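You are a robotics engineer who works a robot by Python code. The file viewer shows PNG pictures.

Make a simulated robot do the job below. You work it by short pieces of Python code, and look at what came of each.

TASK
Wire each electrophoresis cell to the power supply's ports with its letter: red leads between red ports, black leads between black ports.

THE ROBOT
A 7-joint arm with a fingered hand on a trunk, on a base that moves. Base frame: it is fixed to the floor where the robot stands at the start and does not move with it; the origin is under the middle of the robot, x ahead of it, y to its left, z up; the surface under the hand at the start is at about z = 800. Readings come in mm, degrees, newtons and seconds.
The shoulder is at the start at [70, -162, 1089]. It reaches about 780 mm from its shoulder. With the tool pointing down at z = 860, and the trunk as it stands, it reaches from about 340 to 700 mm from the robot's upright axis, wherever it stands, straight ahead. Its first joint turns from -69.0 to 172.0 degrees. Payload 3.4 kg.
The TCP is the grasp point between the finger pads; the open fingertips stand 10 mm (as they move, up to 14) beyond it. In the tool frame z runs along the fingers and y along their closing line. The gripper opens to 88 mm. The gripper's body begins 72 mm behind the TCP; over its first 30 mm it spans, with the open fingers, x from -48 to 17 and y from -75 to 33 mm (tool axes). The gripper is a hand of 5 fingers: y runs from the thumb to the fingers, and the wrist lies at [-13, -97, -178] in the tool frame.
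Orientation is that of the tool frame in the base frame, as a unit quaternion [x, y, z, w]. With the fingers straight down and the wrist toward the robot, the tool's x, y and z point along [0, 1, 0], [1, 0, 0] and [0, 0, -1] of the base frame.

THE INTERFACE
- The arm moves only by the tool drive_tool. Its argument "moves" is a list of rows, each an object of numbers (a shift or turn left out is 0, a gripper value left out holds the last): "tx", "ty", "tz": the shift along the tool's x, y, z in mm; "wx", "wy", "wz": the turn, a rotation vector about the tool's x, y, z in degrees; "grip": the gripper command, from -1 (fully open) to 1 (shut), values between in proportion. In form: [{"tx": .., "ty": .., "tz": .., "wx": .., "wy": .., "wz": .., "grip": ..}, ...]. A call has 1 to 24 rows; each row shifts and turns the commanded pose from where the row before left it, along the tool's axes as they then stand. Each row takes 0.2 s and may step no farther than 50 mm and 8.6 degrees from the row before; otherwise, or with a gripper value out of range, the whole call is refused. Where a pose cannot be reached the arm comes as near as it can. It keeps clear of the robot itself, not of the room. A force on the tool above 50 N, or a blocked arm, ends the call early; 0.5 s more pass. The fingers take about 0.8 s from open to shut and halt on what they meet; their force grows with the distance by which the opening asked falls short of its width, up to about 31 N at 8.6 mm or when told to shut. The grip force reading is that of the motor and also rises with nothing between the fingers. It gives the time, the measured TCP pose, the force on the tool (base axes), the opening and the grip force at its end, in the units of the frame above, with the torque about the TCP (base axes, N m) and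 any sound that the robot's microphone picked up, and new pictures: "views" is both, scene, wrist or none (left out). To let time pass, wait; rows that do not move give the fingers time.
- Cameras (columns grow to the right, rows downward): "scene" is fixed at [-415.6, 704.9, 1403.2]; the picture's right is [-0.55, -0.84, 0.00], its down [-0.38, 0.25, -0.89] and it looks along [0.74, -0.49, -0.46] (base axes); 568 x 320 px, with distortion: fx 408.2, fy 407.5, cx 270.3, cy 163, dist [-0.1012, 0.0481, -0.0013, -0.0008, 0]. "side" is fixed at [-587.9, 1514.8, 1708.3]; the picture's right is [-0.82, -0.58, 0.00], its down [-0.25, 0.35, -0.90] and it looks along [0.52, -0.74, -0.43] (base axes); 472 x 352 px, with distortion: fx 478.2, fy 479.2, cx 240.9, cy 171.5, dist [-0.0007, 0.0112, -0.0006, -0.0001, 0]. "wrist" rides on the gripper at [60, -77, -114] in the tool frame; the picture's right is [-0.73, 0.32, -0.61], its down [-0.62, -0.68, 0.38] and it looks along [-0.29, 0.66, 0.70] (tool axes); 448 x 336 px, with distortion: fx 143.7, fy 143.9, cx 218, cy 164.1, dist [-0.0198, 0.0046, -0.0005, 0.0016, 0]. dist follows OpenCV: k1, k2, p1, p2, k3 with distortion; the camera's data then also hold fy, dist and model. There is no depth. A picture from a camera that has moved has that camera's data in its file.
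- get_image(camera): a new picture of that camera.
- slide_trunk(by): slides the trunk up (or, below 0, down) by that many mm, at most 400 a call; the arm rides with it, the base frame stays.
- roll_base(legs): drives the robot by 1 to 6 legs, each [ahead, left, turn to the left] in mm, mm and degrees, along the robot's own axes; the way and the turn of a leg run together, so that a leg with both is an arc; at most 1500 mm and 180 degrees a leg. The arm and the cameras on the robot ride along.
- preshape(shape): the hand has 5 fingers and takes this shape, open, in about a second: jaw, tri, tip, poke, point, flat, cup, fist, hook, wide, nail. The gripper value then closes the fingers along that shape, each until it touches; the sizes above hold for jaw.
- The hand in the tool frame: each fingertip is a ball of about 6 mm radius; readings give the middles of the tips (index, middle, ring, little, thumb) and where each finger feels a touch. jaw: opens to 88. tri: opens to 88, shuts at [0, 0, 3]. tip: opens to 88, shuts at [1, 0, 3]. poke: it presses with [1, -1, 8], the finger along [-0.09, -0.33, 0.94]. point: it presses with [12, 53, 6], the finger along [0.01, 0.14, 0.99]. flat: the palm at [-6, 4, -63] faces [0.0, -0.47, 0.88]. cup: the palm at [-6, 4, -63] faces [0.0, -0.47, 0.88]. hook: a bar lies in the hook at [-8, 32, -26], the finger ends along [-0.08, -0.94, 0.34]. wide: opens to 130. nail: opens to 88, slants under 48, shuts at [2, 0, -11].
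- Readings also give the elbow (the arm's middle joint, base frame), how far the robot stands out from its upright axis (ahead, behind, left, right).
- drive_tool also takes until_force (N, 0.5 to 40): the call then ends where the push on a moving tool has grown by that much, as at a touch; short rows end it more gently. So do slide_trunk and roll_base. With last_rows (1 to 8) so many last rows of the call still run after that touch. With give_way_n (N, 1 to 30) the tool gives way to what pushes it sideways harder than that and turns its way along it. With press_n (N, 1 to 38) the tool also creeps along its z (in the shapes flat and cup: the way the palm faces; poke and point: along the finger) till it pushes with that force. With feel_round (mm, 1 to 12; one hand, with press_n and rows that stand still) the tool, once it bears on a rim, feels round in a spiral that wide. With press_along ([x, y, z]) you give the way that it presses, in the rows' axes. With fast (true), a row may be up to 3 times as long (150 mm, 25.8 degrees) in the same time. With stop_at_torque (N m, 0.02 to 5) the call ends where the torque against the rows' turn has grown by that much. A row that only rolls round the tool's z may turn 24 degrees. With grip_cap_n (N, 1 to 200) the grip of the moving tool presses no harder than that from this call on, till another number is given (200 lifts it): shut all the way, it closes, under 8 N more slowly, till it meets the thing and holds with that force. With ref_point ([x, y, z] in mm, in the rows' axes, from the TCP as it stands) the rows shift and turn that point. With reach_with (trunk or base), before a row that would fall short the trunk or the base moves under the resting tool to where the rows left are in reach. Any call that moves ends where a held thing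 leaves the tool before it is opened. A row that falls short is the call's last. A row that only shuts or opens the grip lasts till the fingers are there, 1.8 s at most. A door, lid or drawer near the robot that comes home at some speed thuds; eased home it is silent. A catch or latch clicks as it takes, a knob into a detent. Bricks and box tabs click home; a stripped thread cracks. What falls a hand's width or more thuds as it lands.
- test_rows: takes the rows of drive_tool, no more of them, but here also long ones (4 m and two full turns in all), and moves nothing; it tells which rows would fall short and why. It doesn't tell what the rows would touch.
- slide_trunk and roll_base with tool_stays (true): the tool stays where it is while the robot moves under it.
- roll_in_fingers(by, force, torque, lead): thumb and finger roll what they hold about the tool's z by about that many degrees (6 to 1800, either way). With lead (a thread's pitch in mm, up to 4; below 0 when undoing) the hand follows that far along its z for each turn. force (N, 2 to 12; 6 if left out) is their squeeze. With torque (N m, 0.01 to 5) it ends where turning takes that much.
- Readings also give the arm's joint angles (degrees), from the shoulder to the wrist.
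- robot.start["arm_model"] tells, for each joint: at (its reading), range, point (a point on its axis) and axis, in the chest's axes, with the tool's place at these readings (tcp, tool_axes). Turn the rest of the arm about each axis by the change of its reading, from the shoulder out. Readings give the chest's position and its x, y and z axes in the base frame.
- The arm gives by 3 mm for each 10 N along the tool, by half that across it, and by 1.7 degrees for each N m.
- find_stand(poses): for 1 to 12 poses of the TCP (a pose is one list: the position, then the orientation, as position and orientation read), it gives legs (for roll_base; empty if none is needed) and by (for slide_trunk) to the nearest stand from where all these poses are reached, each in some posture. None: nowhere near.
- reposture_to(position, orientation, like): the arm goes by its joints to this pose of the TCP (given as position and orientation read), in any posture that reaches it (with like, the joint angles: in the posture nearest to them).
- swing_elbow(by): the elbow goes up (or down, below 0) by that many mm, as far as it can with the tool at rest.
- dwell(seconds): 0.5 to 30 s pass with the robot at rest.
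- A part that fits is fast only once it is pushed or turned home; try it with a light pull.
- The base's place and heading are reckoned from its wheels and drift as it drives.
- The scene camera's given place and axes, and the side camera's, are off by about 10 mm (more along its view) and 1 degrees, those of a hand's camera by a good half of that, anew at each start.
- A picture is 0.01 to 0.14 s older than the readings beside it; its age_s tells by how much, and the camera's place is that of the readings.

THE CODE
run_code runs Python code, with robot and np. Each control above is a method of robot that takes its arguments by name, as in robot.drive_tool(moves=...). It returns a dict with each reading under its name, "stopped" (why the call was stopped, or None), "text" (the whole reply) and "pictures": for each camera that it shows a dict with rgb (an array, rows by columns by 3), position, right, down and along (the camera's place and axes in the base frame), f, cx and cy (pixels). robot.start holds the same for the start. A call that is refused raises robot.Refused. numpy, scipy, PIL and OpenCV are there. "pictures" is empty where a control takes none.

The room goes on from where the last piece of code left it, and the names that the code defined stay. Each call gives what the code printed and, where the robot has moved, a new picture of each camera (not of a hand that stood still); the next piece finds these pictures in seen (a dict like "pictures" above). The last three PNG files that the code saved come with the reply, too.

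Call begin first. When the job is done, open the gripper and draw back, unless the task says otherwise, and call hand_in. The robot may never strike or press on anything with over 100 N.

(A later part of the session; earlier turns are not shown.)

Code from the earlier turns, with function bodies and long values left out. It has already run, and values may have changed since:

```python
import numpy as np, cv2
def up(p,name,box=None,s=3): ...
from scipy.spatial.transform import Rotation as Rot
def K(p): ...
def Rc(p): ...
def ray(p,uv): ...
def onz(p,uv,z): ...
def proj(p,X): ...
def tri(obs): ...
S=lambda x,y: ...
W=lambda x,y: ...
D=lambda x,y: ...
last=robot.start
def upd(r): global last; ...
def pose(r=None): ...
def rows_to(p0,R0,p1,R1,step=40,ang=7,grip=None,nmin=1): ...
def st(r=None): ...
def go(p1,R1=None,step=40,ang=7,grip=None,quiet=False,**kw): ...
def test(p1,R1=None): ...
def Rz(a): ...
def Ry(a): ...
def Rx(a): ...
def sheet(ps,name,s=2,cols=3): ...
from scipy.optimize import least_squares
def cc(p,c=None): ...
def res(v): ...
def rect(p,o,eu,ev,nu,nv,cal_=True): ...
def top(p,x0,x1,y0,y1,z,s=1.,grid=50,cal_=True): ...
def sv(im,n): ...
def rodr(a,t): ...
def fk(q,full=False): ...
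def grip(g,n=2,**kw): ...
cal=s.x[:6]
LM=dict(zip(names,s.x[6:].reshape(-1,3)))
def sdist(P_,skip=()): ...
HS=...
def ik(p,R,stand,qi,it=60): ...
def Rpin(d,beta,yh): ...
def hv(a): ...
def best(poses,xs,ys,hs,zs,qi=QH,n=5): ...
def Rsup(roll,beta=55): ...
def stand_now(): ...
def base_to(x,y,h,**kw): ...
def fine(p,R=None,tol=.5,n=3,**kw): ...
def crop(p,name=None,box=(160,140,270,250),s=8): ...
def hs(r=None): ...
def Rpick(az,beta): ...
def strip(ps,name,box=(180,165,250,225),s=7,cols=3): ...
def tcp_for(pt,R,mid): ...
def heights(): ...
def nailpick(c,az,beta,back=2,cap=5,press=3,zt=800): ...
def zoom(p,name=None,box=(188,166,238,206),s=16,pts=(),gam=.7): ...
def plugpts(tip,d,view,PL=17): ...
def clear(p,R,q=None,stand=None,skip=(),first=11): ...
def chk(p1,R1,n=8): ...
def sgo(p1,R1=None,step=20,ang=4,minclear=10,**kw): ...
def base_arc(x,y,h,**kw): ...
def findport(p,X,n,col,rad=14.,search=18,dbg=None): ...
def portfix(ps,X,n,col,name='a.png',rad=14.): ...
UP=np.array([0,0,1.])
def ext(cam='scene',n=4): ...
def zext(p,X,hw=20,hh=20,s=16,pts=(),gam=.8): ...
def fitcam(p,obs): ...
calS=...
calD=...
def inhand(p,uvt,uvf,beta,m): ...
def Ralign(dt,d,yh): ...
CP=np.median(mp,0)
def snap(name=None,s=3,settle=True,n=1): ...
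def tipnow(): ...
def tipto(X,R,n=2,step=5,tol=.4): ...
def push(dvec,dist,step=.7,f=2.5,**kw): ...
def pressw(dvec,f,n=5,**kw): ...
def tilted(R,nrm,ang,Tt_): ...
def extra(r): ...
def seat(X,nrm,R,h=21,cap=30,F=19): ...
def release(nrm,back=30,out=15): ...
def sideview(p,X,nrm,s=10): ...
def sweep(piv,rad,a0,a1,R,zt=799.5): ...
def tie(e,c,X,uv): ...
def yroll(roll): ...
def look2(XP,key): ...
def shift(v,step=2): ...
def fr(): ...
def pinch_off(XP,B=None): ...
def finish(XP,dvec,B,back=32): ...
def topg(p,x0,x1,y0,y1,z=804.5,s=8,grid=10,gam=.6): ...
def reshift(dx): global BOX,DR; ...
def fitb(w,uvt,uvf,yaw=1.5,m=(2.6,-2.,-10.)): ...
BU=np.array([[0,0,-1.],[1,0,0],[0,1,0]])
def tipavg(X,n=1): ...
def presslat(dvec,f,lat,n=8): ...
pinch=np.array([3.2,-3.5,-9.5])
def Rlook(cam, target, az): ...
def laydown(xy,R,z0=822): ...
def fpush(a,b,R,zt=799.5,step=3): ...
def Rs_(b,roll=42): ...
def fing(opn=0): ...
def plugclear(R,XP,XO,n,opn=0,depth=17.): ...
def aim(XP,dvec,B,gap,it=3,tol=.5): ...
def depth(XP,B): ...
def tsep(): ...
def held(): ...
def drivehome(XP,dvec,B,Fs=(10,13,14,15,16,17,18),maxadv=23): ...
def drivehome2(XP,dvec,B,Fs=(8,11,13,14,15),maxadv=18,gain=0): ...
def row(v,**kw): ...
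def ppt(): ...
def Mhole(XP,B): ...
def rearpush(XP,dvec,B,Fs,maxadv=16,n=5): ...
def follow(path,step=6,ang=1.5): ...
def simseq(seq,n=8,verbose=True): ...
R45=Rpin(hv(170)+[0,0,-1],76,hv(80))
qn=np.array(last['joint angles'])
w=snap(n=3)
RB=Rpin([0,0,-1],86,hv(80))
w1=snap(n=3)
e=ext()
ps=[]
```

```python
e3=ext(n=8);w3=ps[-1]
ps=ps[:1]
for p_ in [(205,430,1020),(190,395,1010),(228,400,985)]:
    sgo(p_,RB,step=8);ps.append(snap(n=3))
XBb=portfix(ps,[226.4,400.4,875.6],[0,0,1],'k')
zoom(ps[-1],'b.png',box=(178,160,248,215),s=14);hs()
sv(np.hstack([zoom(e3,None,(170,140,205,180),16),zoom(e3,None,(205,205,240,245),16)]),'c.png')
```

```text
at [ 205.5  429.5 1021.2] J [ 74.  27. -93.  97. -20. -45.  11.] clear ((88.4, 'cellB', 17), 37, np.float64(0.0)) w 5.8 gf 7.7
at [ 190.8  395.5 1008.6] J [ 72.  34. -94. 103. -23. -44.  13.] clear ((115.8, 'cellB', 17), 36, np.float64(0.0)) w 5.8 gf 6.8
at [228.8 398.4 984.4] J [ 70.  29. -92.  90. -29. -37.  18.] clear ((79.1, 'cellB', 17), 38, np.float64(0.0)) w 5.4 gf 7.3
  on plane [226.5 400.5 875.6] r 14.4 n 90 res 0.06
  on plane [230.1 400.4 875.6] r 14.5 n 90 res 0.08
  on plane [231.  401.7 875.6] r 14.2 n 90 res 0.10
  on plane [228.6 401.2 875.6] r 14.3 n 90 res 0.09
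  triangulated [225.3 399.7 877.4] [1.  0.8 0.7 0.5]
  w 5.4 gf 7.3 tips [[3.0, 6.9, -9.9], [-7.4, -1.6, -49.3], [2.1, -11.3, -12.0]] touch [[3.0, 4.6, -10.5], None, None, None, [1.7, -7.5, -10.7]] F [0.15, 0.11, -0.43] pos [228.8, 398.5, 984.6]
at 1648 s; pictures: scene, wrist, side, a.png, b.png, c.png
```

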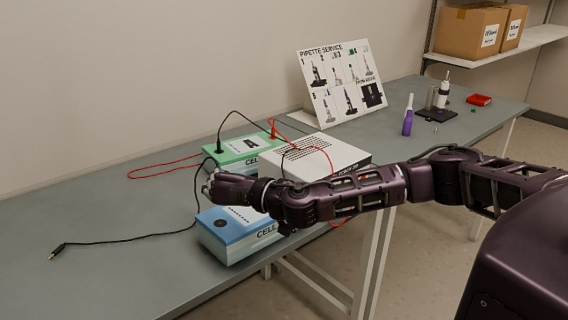

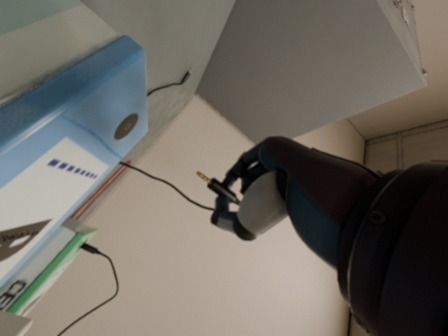

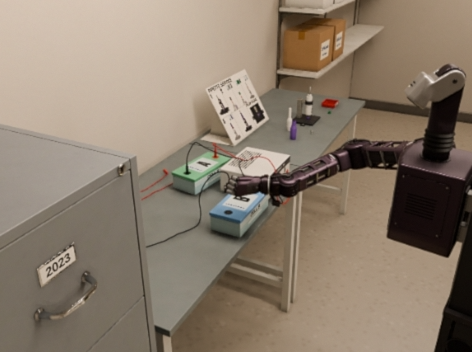

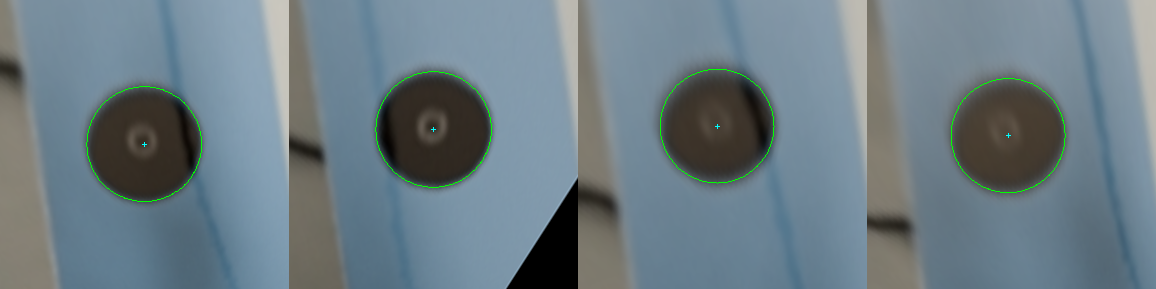

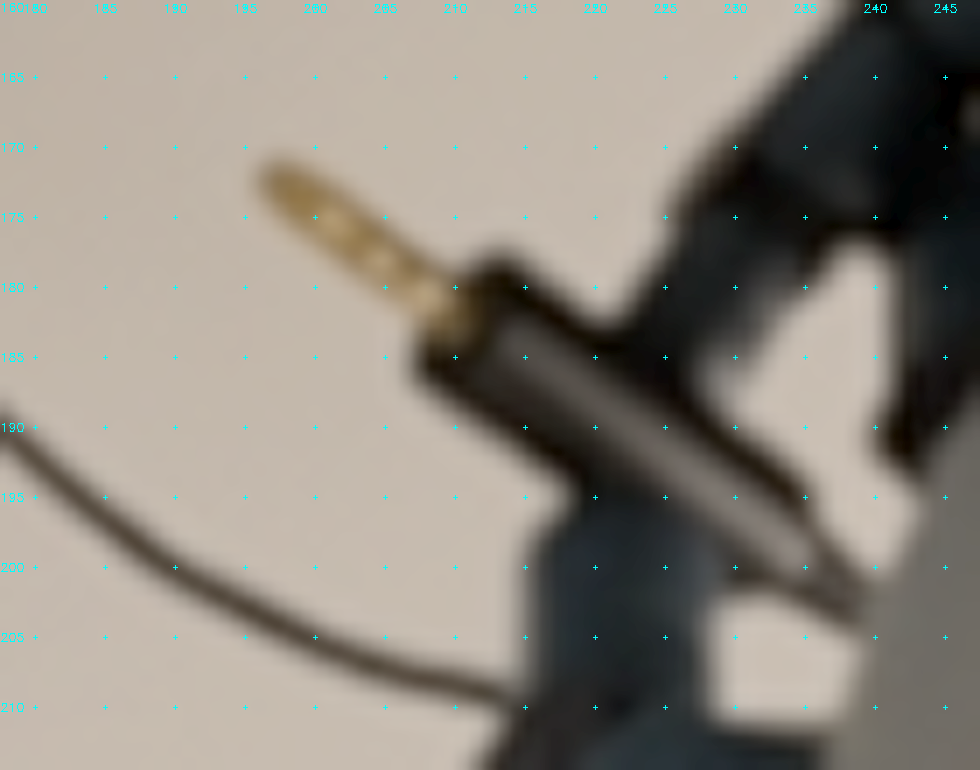

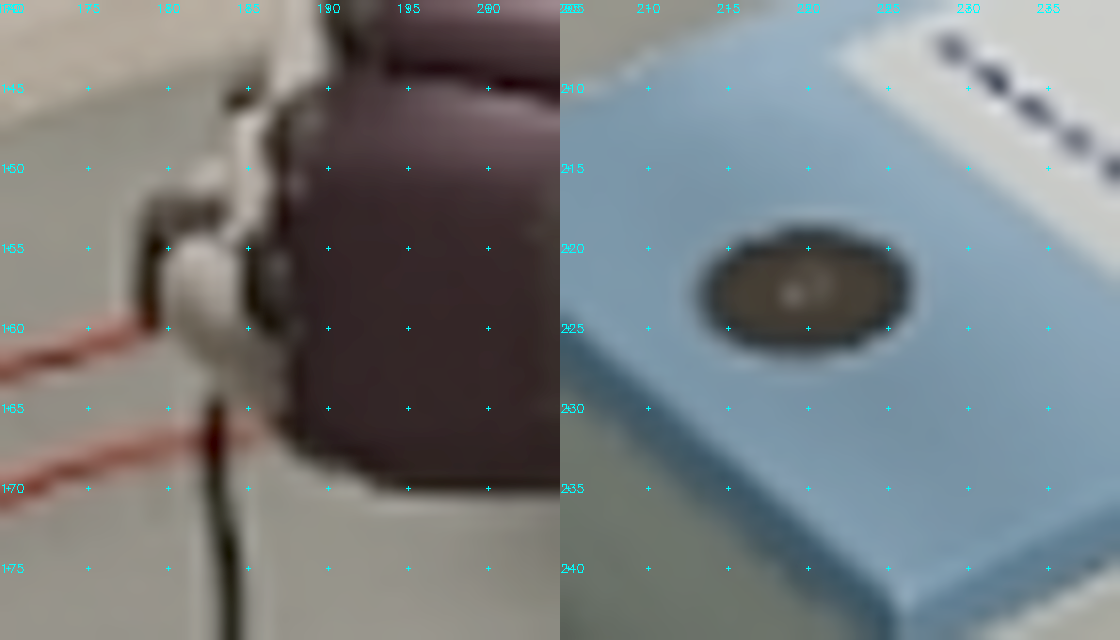

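```python
XP=np.array([225.3,399.8,878.]);DN=np.array([0,0,-1.]);print(BU)
Tt,dt,b_=fitb(ps[-1],(196.2,171.2),(210.2,181.7))
RB=Ralign(dt,DN,hv(80))
for g in (25,0,-18):
    p_=XP-DN*g-RB@Tt;print(g,p_,clear(p_,RB), p_+RB@CP)
sgo(XP-DN*30-RB@Tt,RB,step=8)
w=snap(n=3);Tw=w['R']@Tt+w['tcp'];zoom(w,'a.png',box=(150,140,240,210),s=12,pts=proj(cc(w),[Tw,XP]));hs()
e=ext(n=8);e2=ext('side',8);qs=tie(e,calS,XP,(219.8,222.7));
sv(np.hstack([zext(qs,XP+UP*25,22,25,14,pts=proj(qs,[Tw,XP])),zext(cc(e2,calD),XP+UP*25,22,25,14,pts=proj(cc(e2,calD),[Tw,XP]))]),'b.png')
```

```text
[[ 0.  0. -1.]
 [ 1.  0.  0.]
 [ 0.  1.  0.]]
beta 86.0 [37.8 -2.1 -6.7] {'yaw': 1.6, 'pin': 16.8, 'front': 18.5, 'off': -1.4}
25 [235.1 401.3 940.1] (58.4, 'cellB', 14) [106.6 343.8 889.8]
0 [235.1 401.3 915.1] (35.6, 'cellB', 14) [106.6 343.8 864.8]
-18 [235.1 401.3 897.1] (20.5, 'cellB', 14) [106.6 343.8 846.8]
at [233.1 403.1 946.3] J [ 64.  26. -90.  83. -36. -34.  21.] clear ((60.1, 'cellB', 17), 45, np.float64(0.0)) w 5.4 gf 7.2
  w 5.4 gf 6.6 tips [[3.0, 6.9, -9.9], [-7.4, -1.6, -49.3], [2.1, -11.3, -12.0]] touch [[3.0, 4.0, -10.1], None, None, None, [1.7, -7.8, -11.2]] F [-0.11, 0.32, 0.08] pos [233.2, 402.8, 946.4]
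at 1650 s; pictures: scene, wrist, side, a.png, b.png
```

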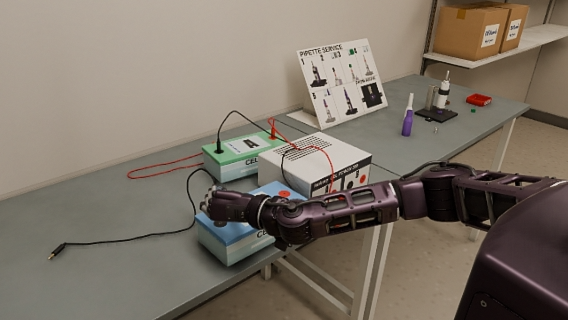

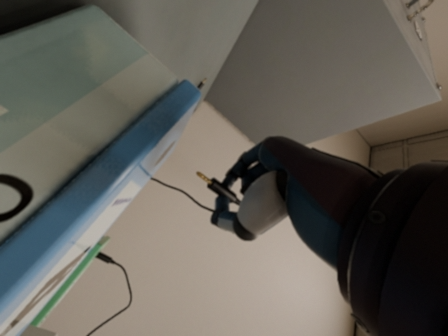

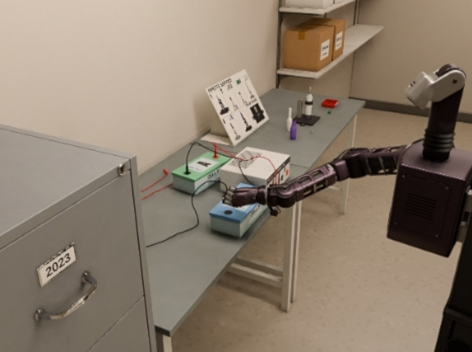

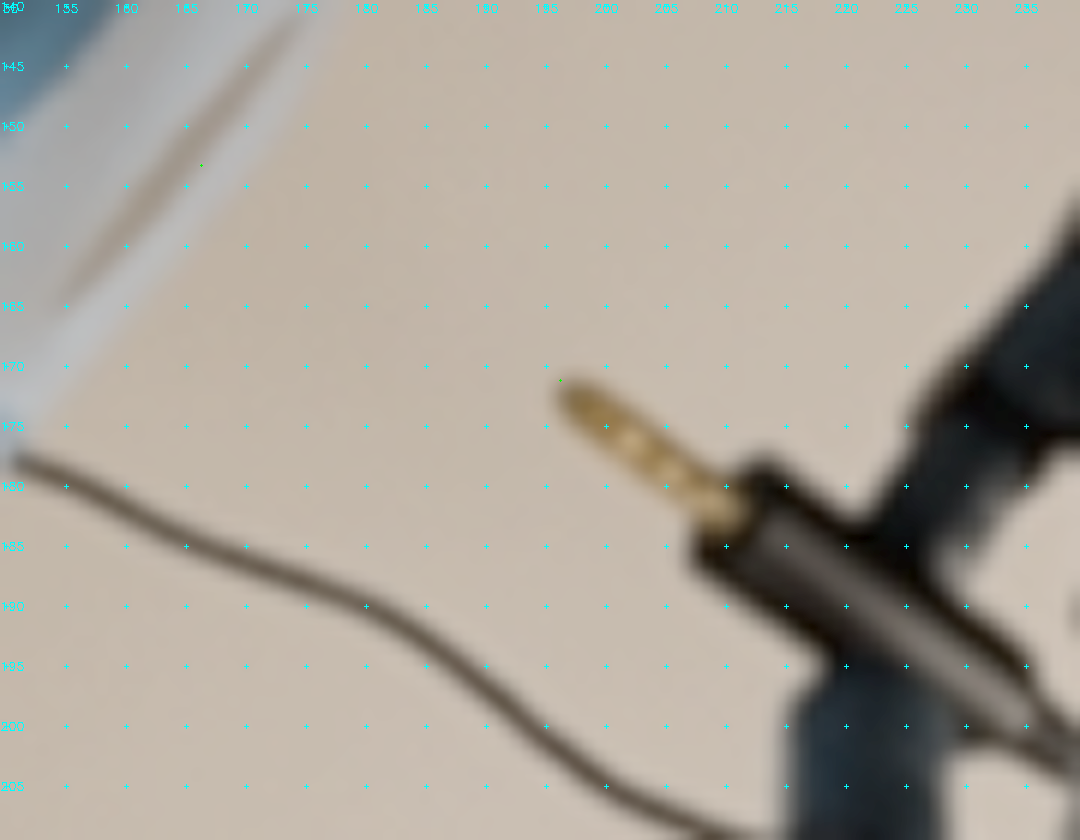

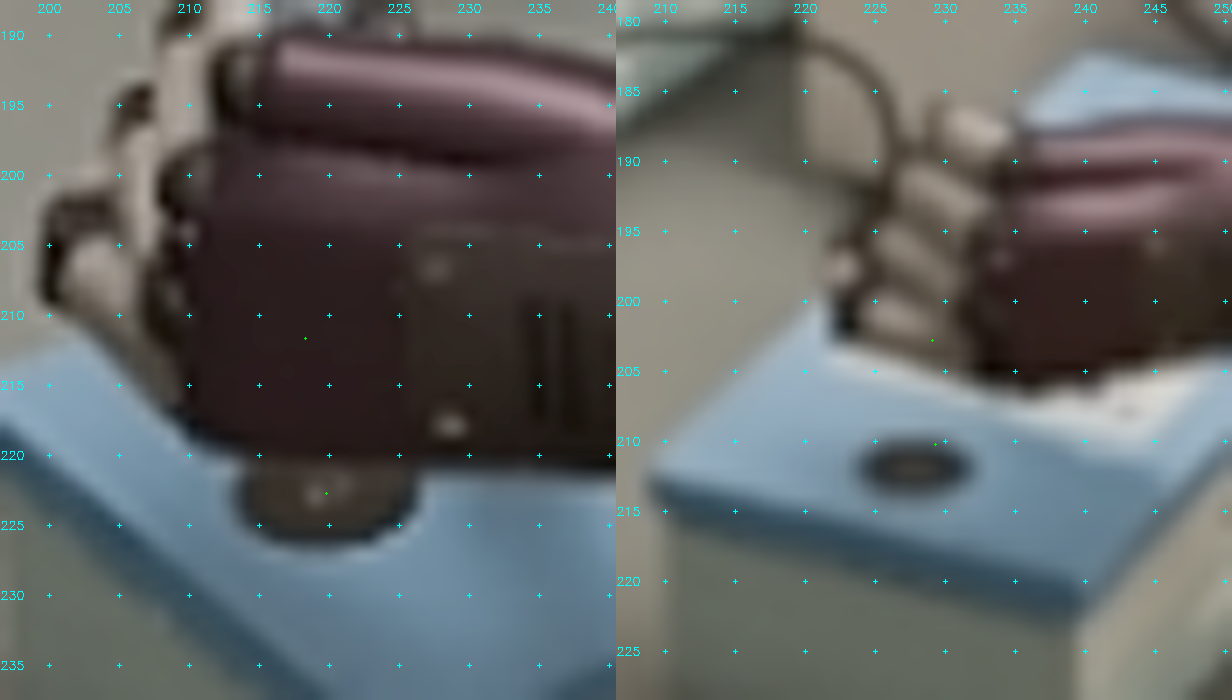

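```python
obs=[]
for p in ps+[w1]:
    Xc,uv,r_,ne,me=findport(p,[226.4,400.4,876.5],[0,0,1],'k');obs.append((p,uv));print(Xc,r_,ne,me)
obs.append((w,np.array([164.3,152.8])))
def res(v):
    out=[]
    for p,uv in obs: out+=list(proj(cc(p,cal+np.r_[0,0,0,v[3:6]]),v[:3])[0]-uv)
    return np.r_[np.array(out)/.4,v[3:6]/.4]
ft=least_squares(res,[*XP,0,0,0]);print(ft.x,ft.fun.round(1))
aim(XP,DN,BU,6)
r=push(DN,14,.6,2);print(r['stopped']);print(depth(XP,BU),last['mean force']);hs()
w=snap(n=2);Tw=w['R']@Tt+w['tcp'];zoom(w,'a.png',box=(170,150,250,215),s=12,pts=proj(cc(w),[Tw,XP]))
```

```text
[224.8 399.8 876.5] 14.172272237809718 90 0.05899138340224486
[228.5 400.1 876.5] 14.312960458460951 90 0.08159629479571251
[229.  401.  876.5] 14.070957363446912 90 0.10049575235219699
[226.3 400.2 876.5] 14.044950549500214 90 0.08129935164488433
[227.6 399.8 876.5] 14.142656885271109 90 0.1122082937751463
[225.7 398.7 874.8  -0.2   0.9  -0.1] [ 1.2  3.2 -1.1 -1.7 -0.8 -0.7 -0.4  1.  -0.2 -1.6  1.1 -0.4 -0.4  2.1 -0.2]
tip [-5.5  0.6  1.2]
stopped in row 14: the force on the tool changed by as much as was asked; the commanded pose now lies on the row's line, as far along as the tool got
[ 0.8 -0.8 -0.3] [0.32, -0.11, 0.82]
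  w 5.5 gf 7.7 tips [[3.0, 6.9, -9.9], [-7.4, -1.6, -49.3], [2.1, -11.3, -12.0]] touch [[2.7, 3.9, -9.9], None, None, None, [2.2, -7.7, -11.5]] F [0.32, -0.11, 0.82] pos [234.2, 400.9, 914.3]
at 1662 s; pictures: scene, wrist, side, a.png
```

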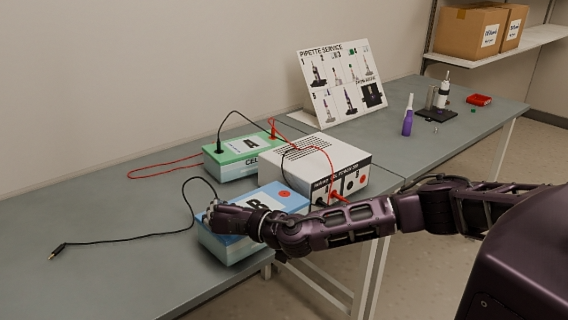

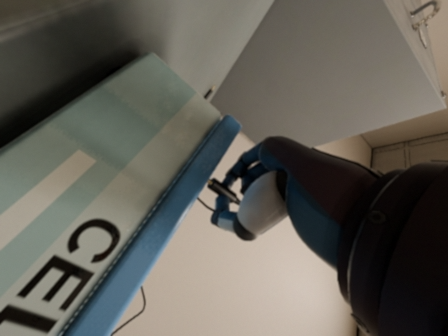

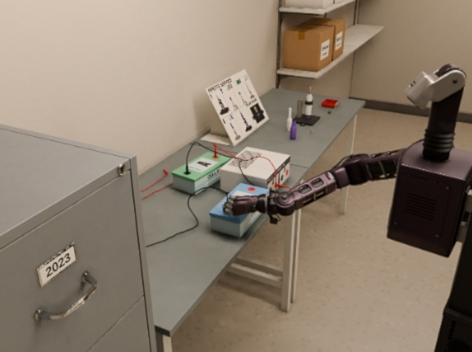

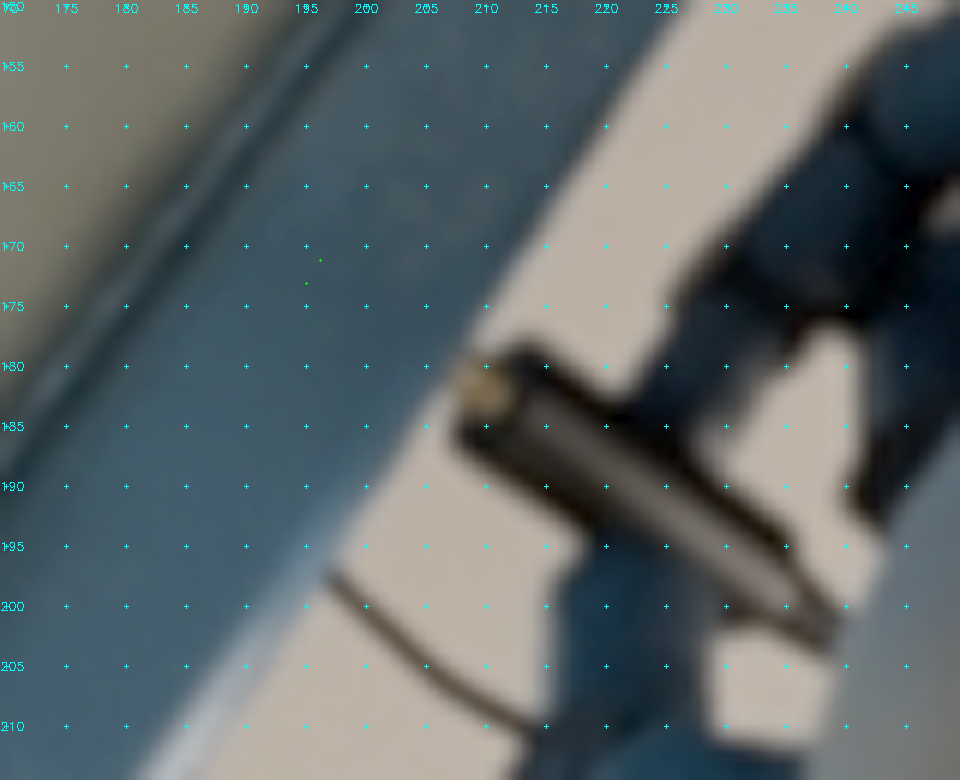

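```python
def probe(XP,dvec,B,offs,thr=3.2,gap=3):
    log=[]
    for o in offs:
        d0=(B@(tipnow()-XP))[0]
        if d0>-gap+1: shift(-np.array(dvec)*(d0+gap),1.5)
        X=XP+B.T@np.array([0,o[0],o[1]])
        aim(X,dvec,B,gap,it=3,tol=.6)
        r=push(dvec,11,.6,2);d=depth(XP,B);F=(B@np.array(last['mean force'])).round(1)
        if F[0]>-.6 and d[0]<thr: r=push(dvec,8,.6,2);d=depth(XP,B);F=(B@np.array(last['mean force'])).round(1)
        print('probe',o,'->',d,'F',F,'w',last['width']);log.append(d)
        if d[0]>thr or not held(): break
    return log
lg=probe(XP,DN,BU,[(1.6,.6),(3.4,1.4),(-2.6,-1.2)])
w=snap(n=2);Tw=w['R']@Tt+w['tcp'];zoom(w,'a.png',box=(170,150,250,215),s=12,pts=proj(cc(w),[Tw,XP]))
```

```text
tip [-2.8  0.8  0.3]
probe (1.6, 0.6) -> [1.7 2.4 1.8] F [-2.   0.1  0.2] w 5.6
tip [-4.  -0.7 -0.4]
probe (3.4, 1.4) -> [4.3 2.7 0.2] F [-0.4 -0.   0. ] w 5.3
at 1685 s; pictures: scene, wrist, side, a.png
```

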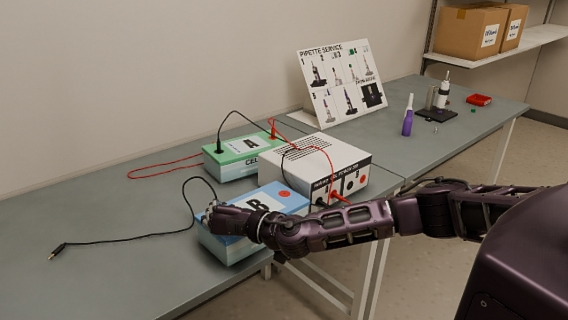

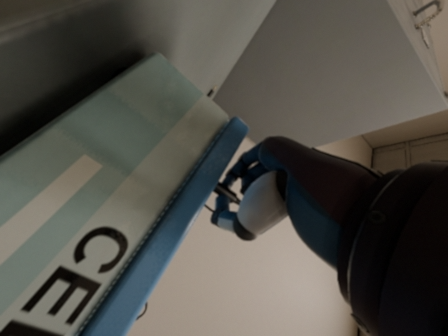

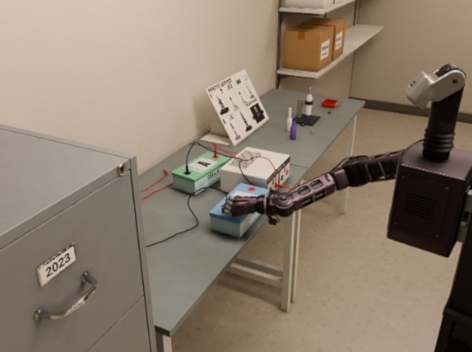

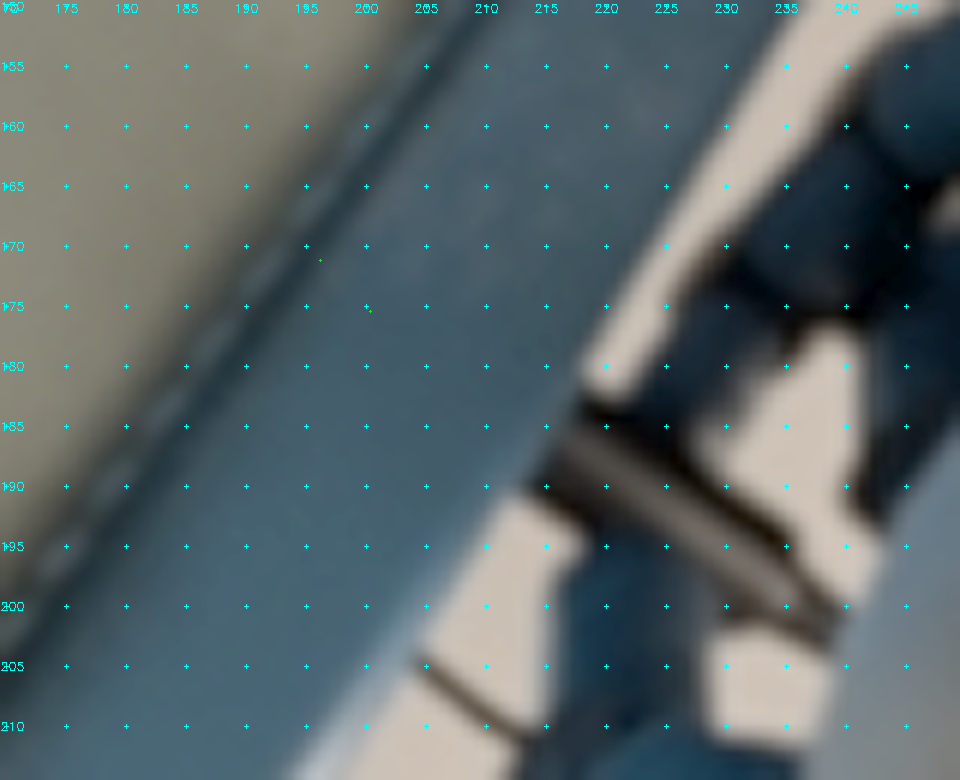

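```python
for f in (2,4,6):
    r=pressw(DN,f,5);print(f,(BU@(tipnow()-XP)).round(1),(BU@np.array(r['mean force'])).round(1),r['width'],r['gripper_force'],r['touch'][0],r['touch'][4],extra(r))
w=snap(n=2);Tw=w['R']@Tt+w['tcp'];zoom(w,'a.png',box=(170,150,250,215),s=12,pts=proj(cc(w),[Tw-w['R']@dt*k for k in (20,25,30,35,40,45,50,55)]))
```

```text
2 [7.  2.1 0.1] [-1.6  0.5  0.2] 5.6 9.6 [2.8, 4.4, -11.3] [1.6, -7.7, -11.7] []
4 [6.4 2.6 0.5] [-2.8  0.3  0.6] 5.0 16.8 [2.7, 4.2, -10.4] [1.9, -8.0, -12.0] []
6 [7.4 2.2 0. ] [-4.4 -0.1  0.3] 5.0 16.0 [3.0, 4.1, -10.8] [0.8, -8.8, -12.4] []
at 1690 s; pictures: scene, wrist, side, a.png
```

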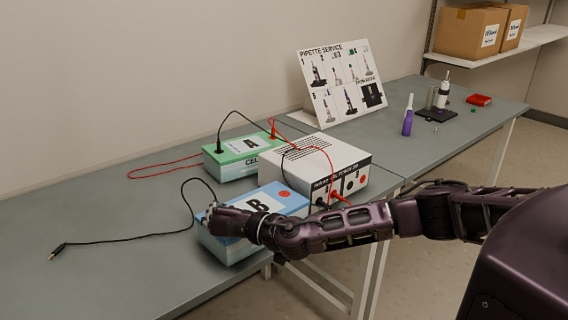

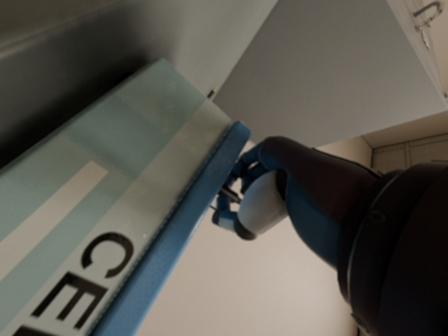

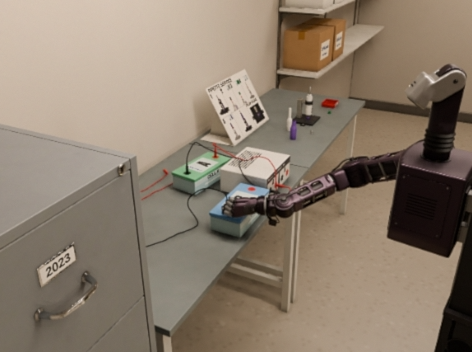

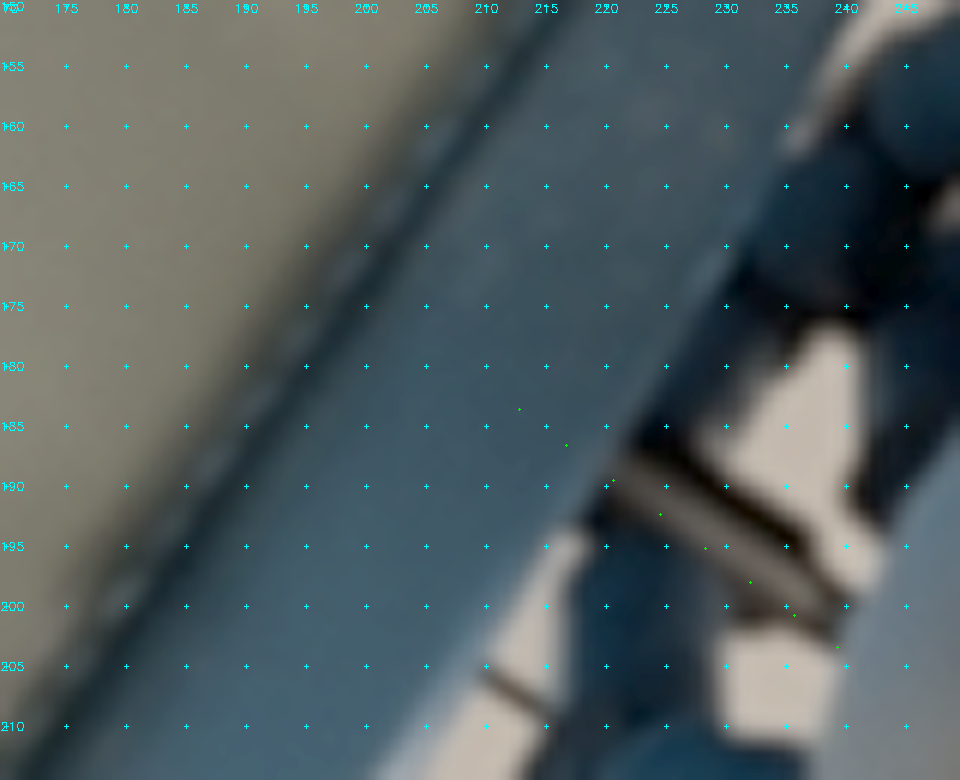

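```python
XP=np.array([227.6,400.0,877.2])
ok=drivehome2(XP,DN,BU,Fs=(8,11,13,14,15),maxadv=18);print(ok)
w=snap(n=2);zoom(w,'a.png',box=(190,150,270,215),s=12)
```

```text
8 pinch [-23.3  -1.4   0.2] F [-4.4 -0.4 -0.1] w 5.8 gf 15.4 tips [3.4, 6.4, -11.2] [1.6, -12.3, -12.1] []
11 pinch [-22.   -0.4   0.5] F [-8.3 -0.9 -1.2] w 5.8 gf 16.0 tips [3.4, 6.4, -11.2] [0.9, -12.4, -12.3] []
13 pinch [-20.   -0.6  -1.9] F [-11.7  -0.7  -2. ] w 5.8 gf 16.0 tips [3.4, 6.4, -11.2] [0.9, -12.4, -12.3] []
14 pinch [-20.6  -1.7  -0.2] F [-13.   -0.6  -2.3] w 5.5 gf 15.8 tips [3.4, 6.4, -11.2] [0.1, -12.2, -12.5] []
15 pinch [-18.3  -2.4  -0.9] F [-13.5  -1.3  -2.1] w 5.1 gf 15.8 tips [3.6, 7.8, -10.4] [0.0, -11.3, -13.2] []
False
at 1697 s; pictures: scene, wrist, side, a.png
```

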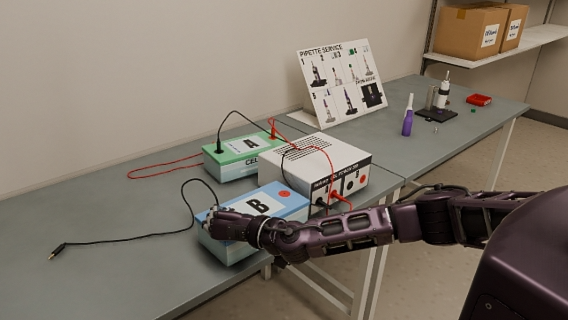

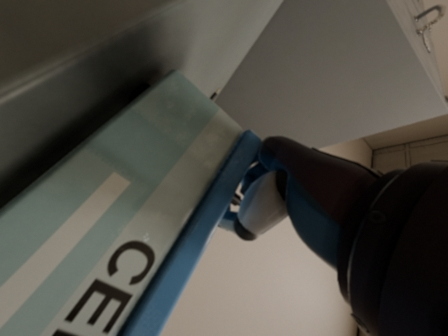

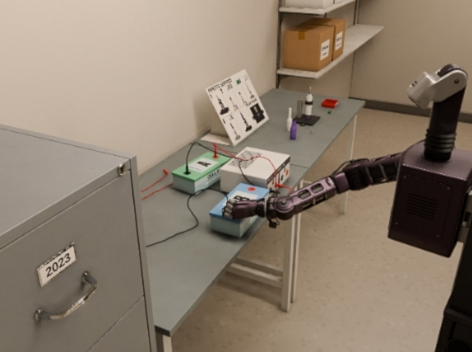

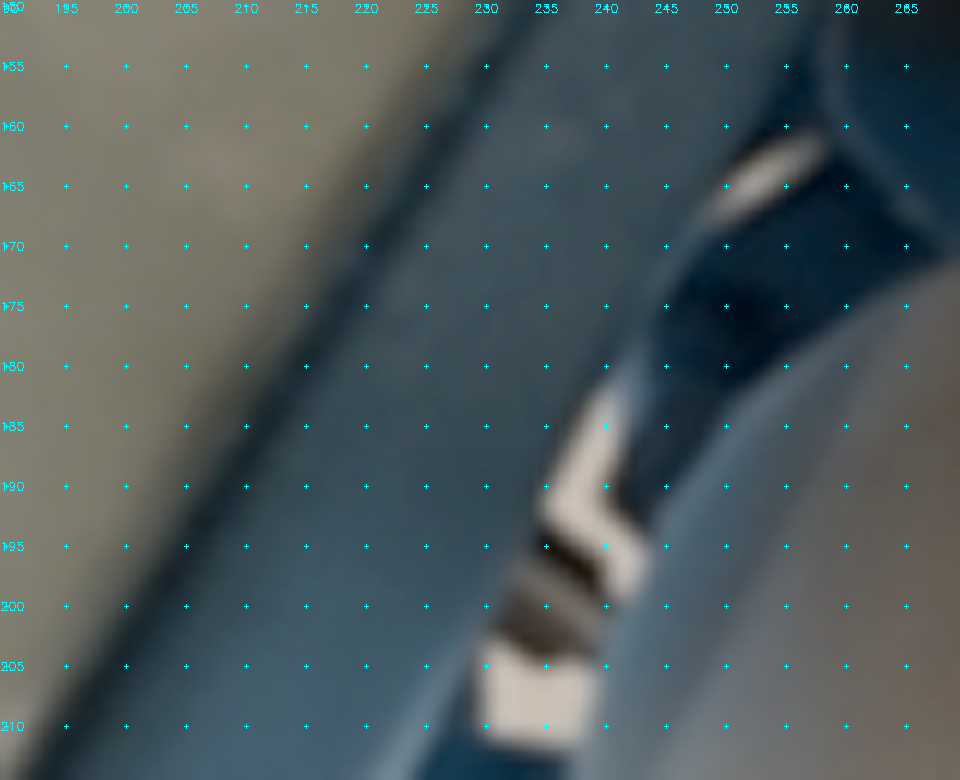

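```python
r=upd(robot.dwell(seconds=1)); print(r['text'][:1500]); print(Mhole(XP,BU),pinch_off(XP,BU))
p,R=pose();print('hand spheres above lid',((HS[:,:3]@R.T+p)[:,2]-HS[:,3]-876).round(0))
e=ext(n=6);e2=ext('side',6);up(e,'a.png',(180,180,300,270),9);up(e2,'b.png',(200,170,300,245),10)
```

```text
clock: 1697.6
position: [237.8, 401.4, 897.0]
orientation: [0.054, 0.728, -0.071, 0.68]
force: [-0.6, -3.1, 11.9]
mean force: [-0.72, -2.76, 12.0]
wrist_torque: [-0.02, 0.13, 0.05]
width: 5.3
gripper_force: 16.1
shape: nail
fingertips: [[3.1, 5.4, -10.0], [-7.4, -1.6, -49.3], [-21.1, -3.3, -55.4], [-31.0, -3.9, -59.9], [3.6, -12.1, -12.3]]
touch: [[3.5, 3.0, -11.1], -, -, -, [3.7, -8.6, -12.6]]
joint angles: [57.3, 22.4, -86.9, 72.8, -50.5, -29.8, 29.8]
elbow: [-115.5, 155.3, 1015.1]
trunk travel left (down, up): [-659.0, 281.0]
robot x, y, heading: [-439.0, 402.3, 0.4]
stands out: [677.0, 261.0, 261.0, 321.0]
chest position: [-440.9, 404.6, 1173.6]
chest axes: [[1.0, 0.0068, 0.0011], [-0.0068, 1.0, 0.0016], [-0.0011, -0.0017, 1.0]]
[-0.   0.1 -0. ] [-17.3   0.   -0.4]
hand spheres above lid [ 11.   7.   5.   4.  21.  22.  36.  37.  52.  49.  53.  15.  12.   7.  10.   1.   4. -58.]
at 1698 s; pictures: scene, wrist, side, a.png, b.png
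```

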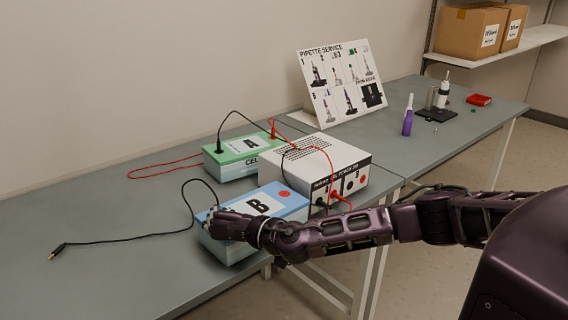

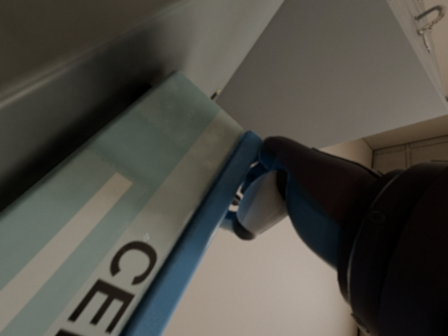

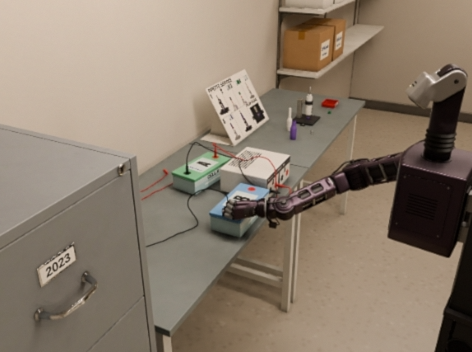

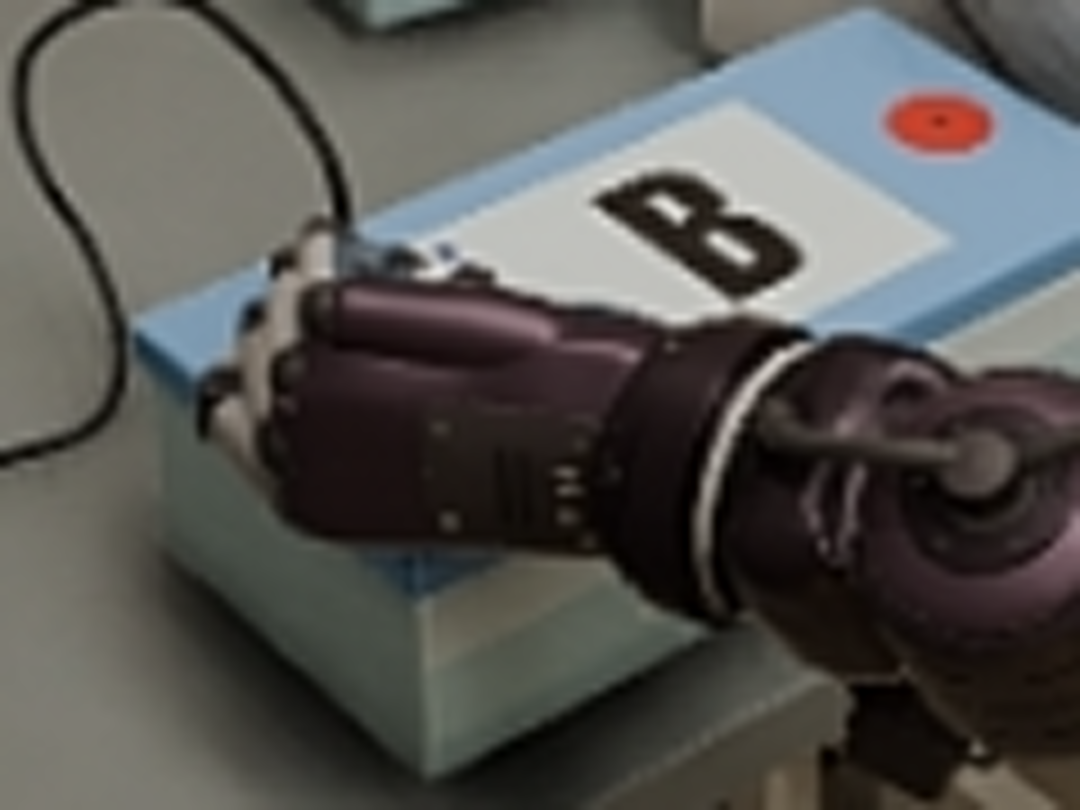

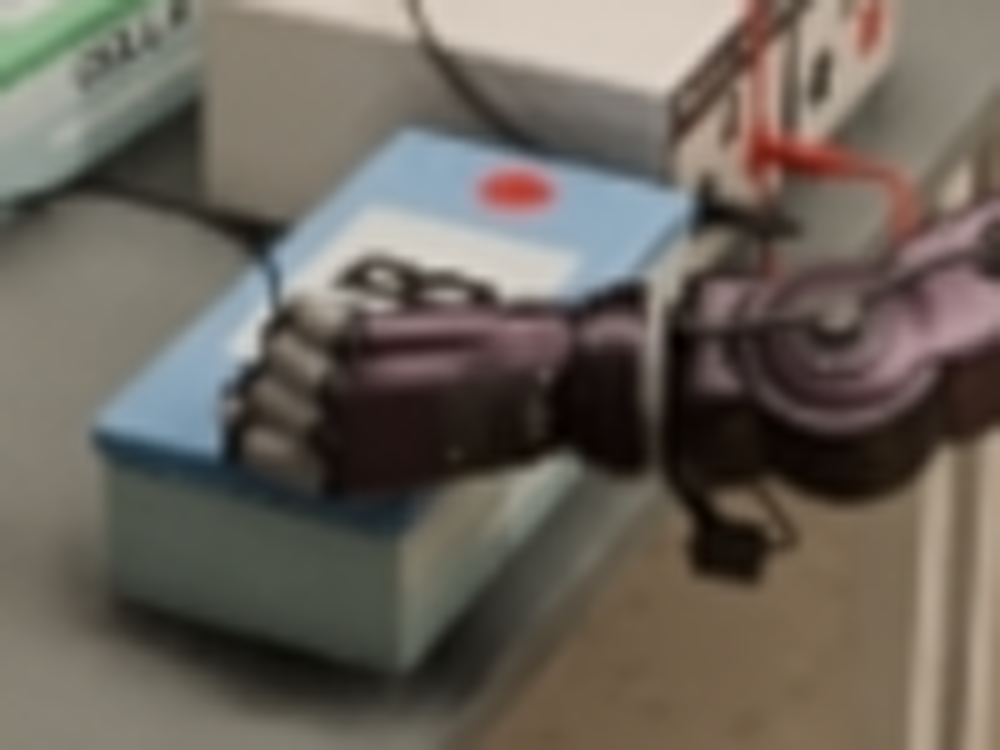

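```python
def unload(dvec,B,n=8):
    for i in range(n):
        upd(robot.dwell(seconds=.5));F=np.array(last['mean force'])
        if np.linalg.norm(F)<1.2: break
        fa=F@dvec;lat=F-fa*dvec
        shift(dvec*fa*.17+lat*min(.25,1/max(np.linalg.norm(lat),1e-6)),1.5)
    print('unloaded',(B@np.array(last['mean force'])).round(1),pinch_off(XP,B))
unload(DN,BU);hs()
grip(0.55,3);hs()
p,R=pose();pc=p+R@pinch
Rn=R@Rot.from_rotvec([0,np.radians(-8),0]).as_matrix();print('z axis',R[:,2],Rn[:,2])
if Rn[2,2]>R[2,2]: Rn=R@Rot.from_rotvec([0,np.radians(8),0]).as_matrix()
go(pc+[0,0,7]-Rn@pinch,Rn,step=2,ang=2);upd(robot.dwell(seconds=.5));print(pinch_off(XP,BU),last['mean force']);hs()
w=snap(n=2);zoom(w,'a.png',box=(190,150,270,215),s=12,pts=proj(cc(w),[XP+UP*k for k in (20,25,30,35,40,45)]))
```

```text
unloaded [-0.1 -0.4  0.5] [-18.7  -0.3  -2.9]
  w 6.1 gf 6.9 tips [[3.5, 7.0, -9.9], [-7.4, -1.6, -49.3], [3.6, -12.1, -12.3]] touch [[3.0, 4.3, -10.2], None, None, None, [2.5, -8.2, -12.0]] F [-0.44, 0.46, 0.12] pos [237.5, 398.9, 898.4] 
  w 20.2 gf 0.0 tips [[1.8, 15.8, -10.2], [-8.7, -3.3, -39.6], [2.2, -16.1, -12.2]] touch None F [0.04, -0.21, -0.35] pos [237.6, 398.9, 898.6] 
z axis [ 1.  -0.2 -0.1] [ 1.  -0.2  0.1]
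pos [236.5 399.9 905.4] F [0.3 0.  0.2] w 20.1 gf 0.1 J [ 64.  25. -91.  78. -30. -30.  22.] stop None
   err 2.1 mm 0.3 deg
[-27.2  -1.4  -1.8] [-0.05, 0.15, 0.2]
  w 20.1 gf 0.0 tips [[1.8, 15.8, -10.2], [-8.7, -3.3, -39.6], [2.2, -16.1, -12.2]] touch None F [-0.05, 0.15, 0.2] pos [236.6, 399.9, 905.5]
at 1708 s; pictures: scene, wrist, side, a.png
```

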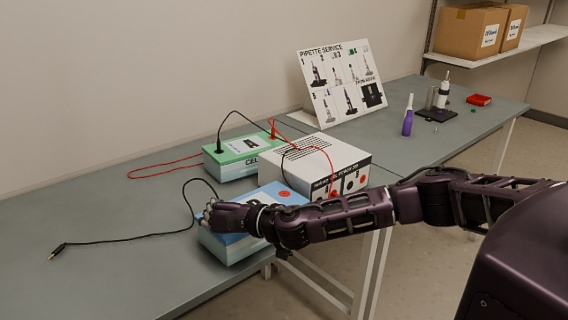

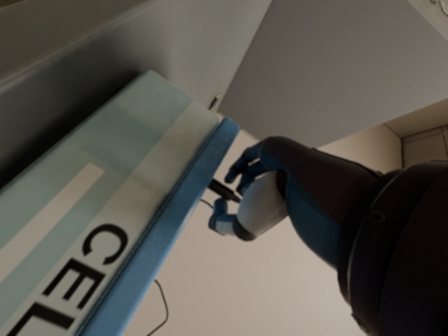

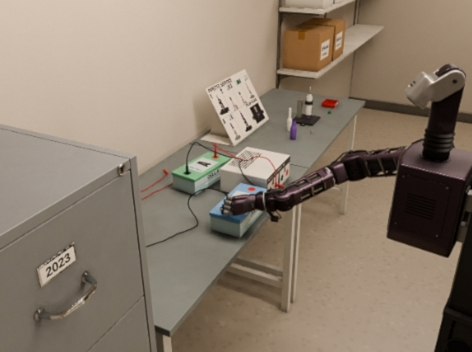

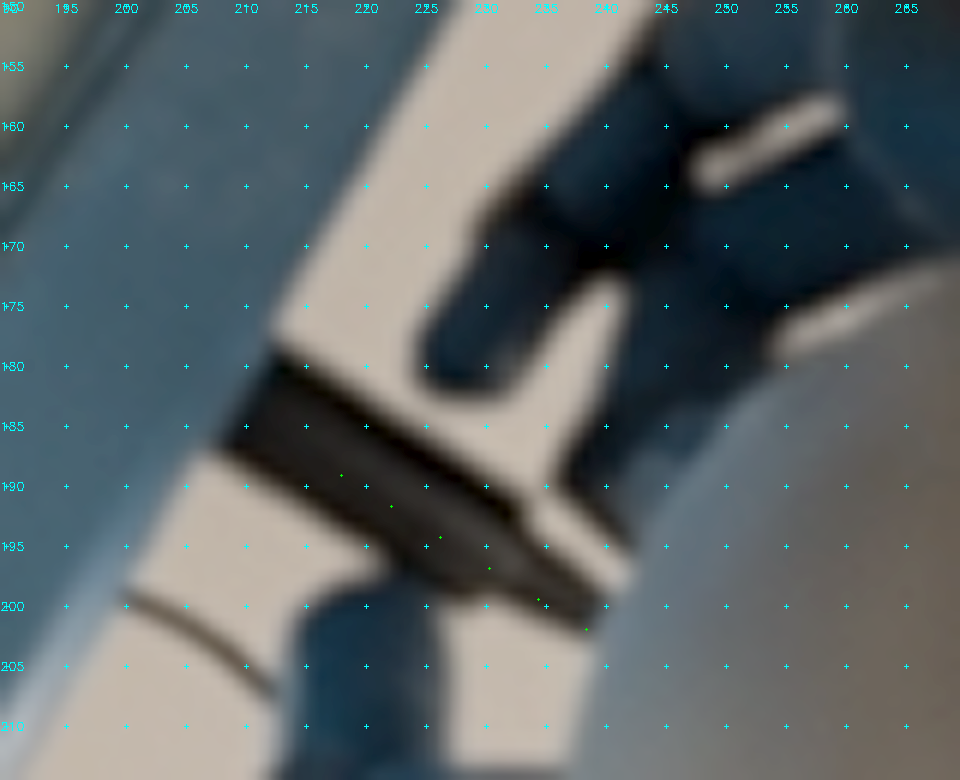

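```python
shift([1,1,-2],1)
grip(1,6,grip_cap_n=5);hs();unload(DN,BU,4)
grip(1,3,grip_cap_n=16);hs();unload(DN,BU,4)
ok=drivehome(XP,DN,BU,Fs=(6,10,13,14,15,16),maxadv=12);print(ok)
w=snap(n=2);zoom(w,'a.png',box=(190,150,270,215),s=12,pts=proj(cc(w),[XP+UP*k for k in (20,25,30,35,40,45)]))
```

```text
w 4.8 gf 5.1 tips [[3.1, 6.3, -10.2], [-6.7, -2.3, -48.0], [2.2, -13.4, -10.9]] touch [[4.5, 2.3, -11.0], None, None, None, [2.1, -9.2, -12.7]] F [0.25, -0.08, 0.38] pos [237.3, 400.8, 902.6] 
unloaded [-0.3  0.2  0.4] [-24.3  -0.7  -0.9]
  w 2.9 gf 16.1 tips [[3.4, 4.6, -10.0], [-7.1, -1.7, -48.2], [1.5, -12.1, -12.0]] touch [[3.0, 2.1, -11.4], None, None, None, [1.7, -9.3, -13.2]] F [0.77, 0.09, 0.98] pos [239.7, 400.4, 901.7] 
unloaded [ 0.1  0.8 -0.6] [-23.1   0.5   0.8]
6 pinch [-23.    0.6  -0.6] F [-4.6  0.7  0.6] w 3.0 gf 16.1 touch [[2.6, 1.4, -11.6], None, [1.0, -8.3, -12.9]] []
10 pinch [-18.5   5.1  -2.7] F [-7.1  2.6  0.3] w 0.2 gf 16.2 touch [[4.9, -1.5, -12.7], [-8.3, -1.4, -28.0], [2.0, -6.5, -14.9]] []
False
at 1719 s; pictures: scene, wrist, side, a.png
```

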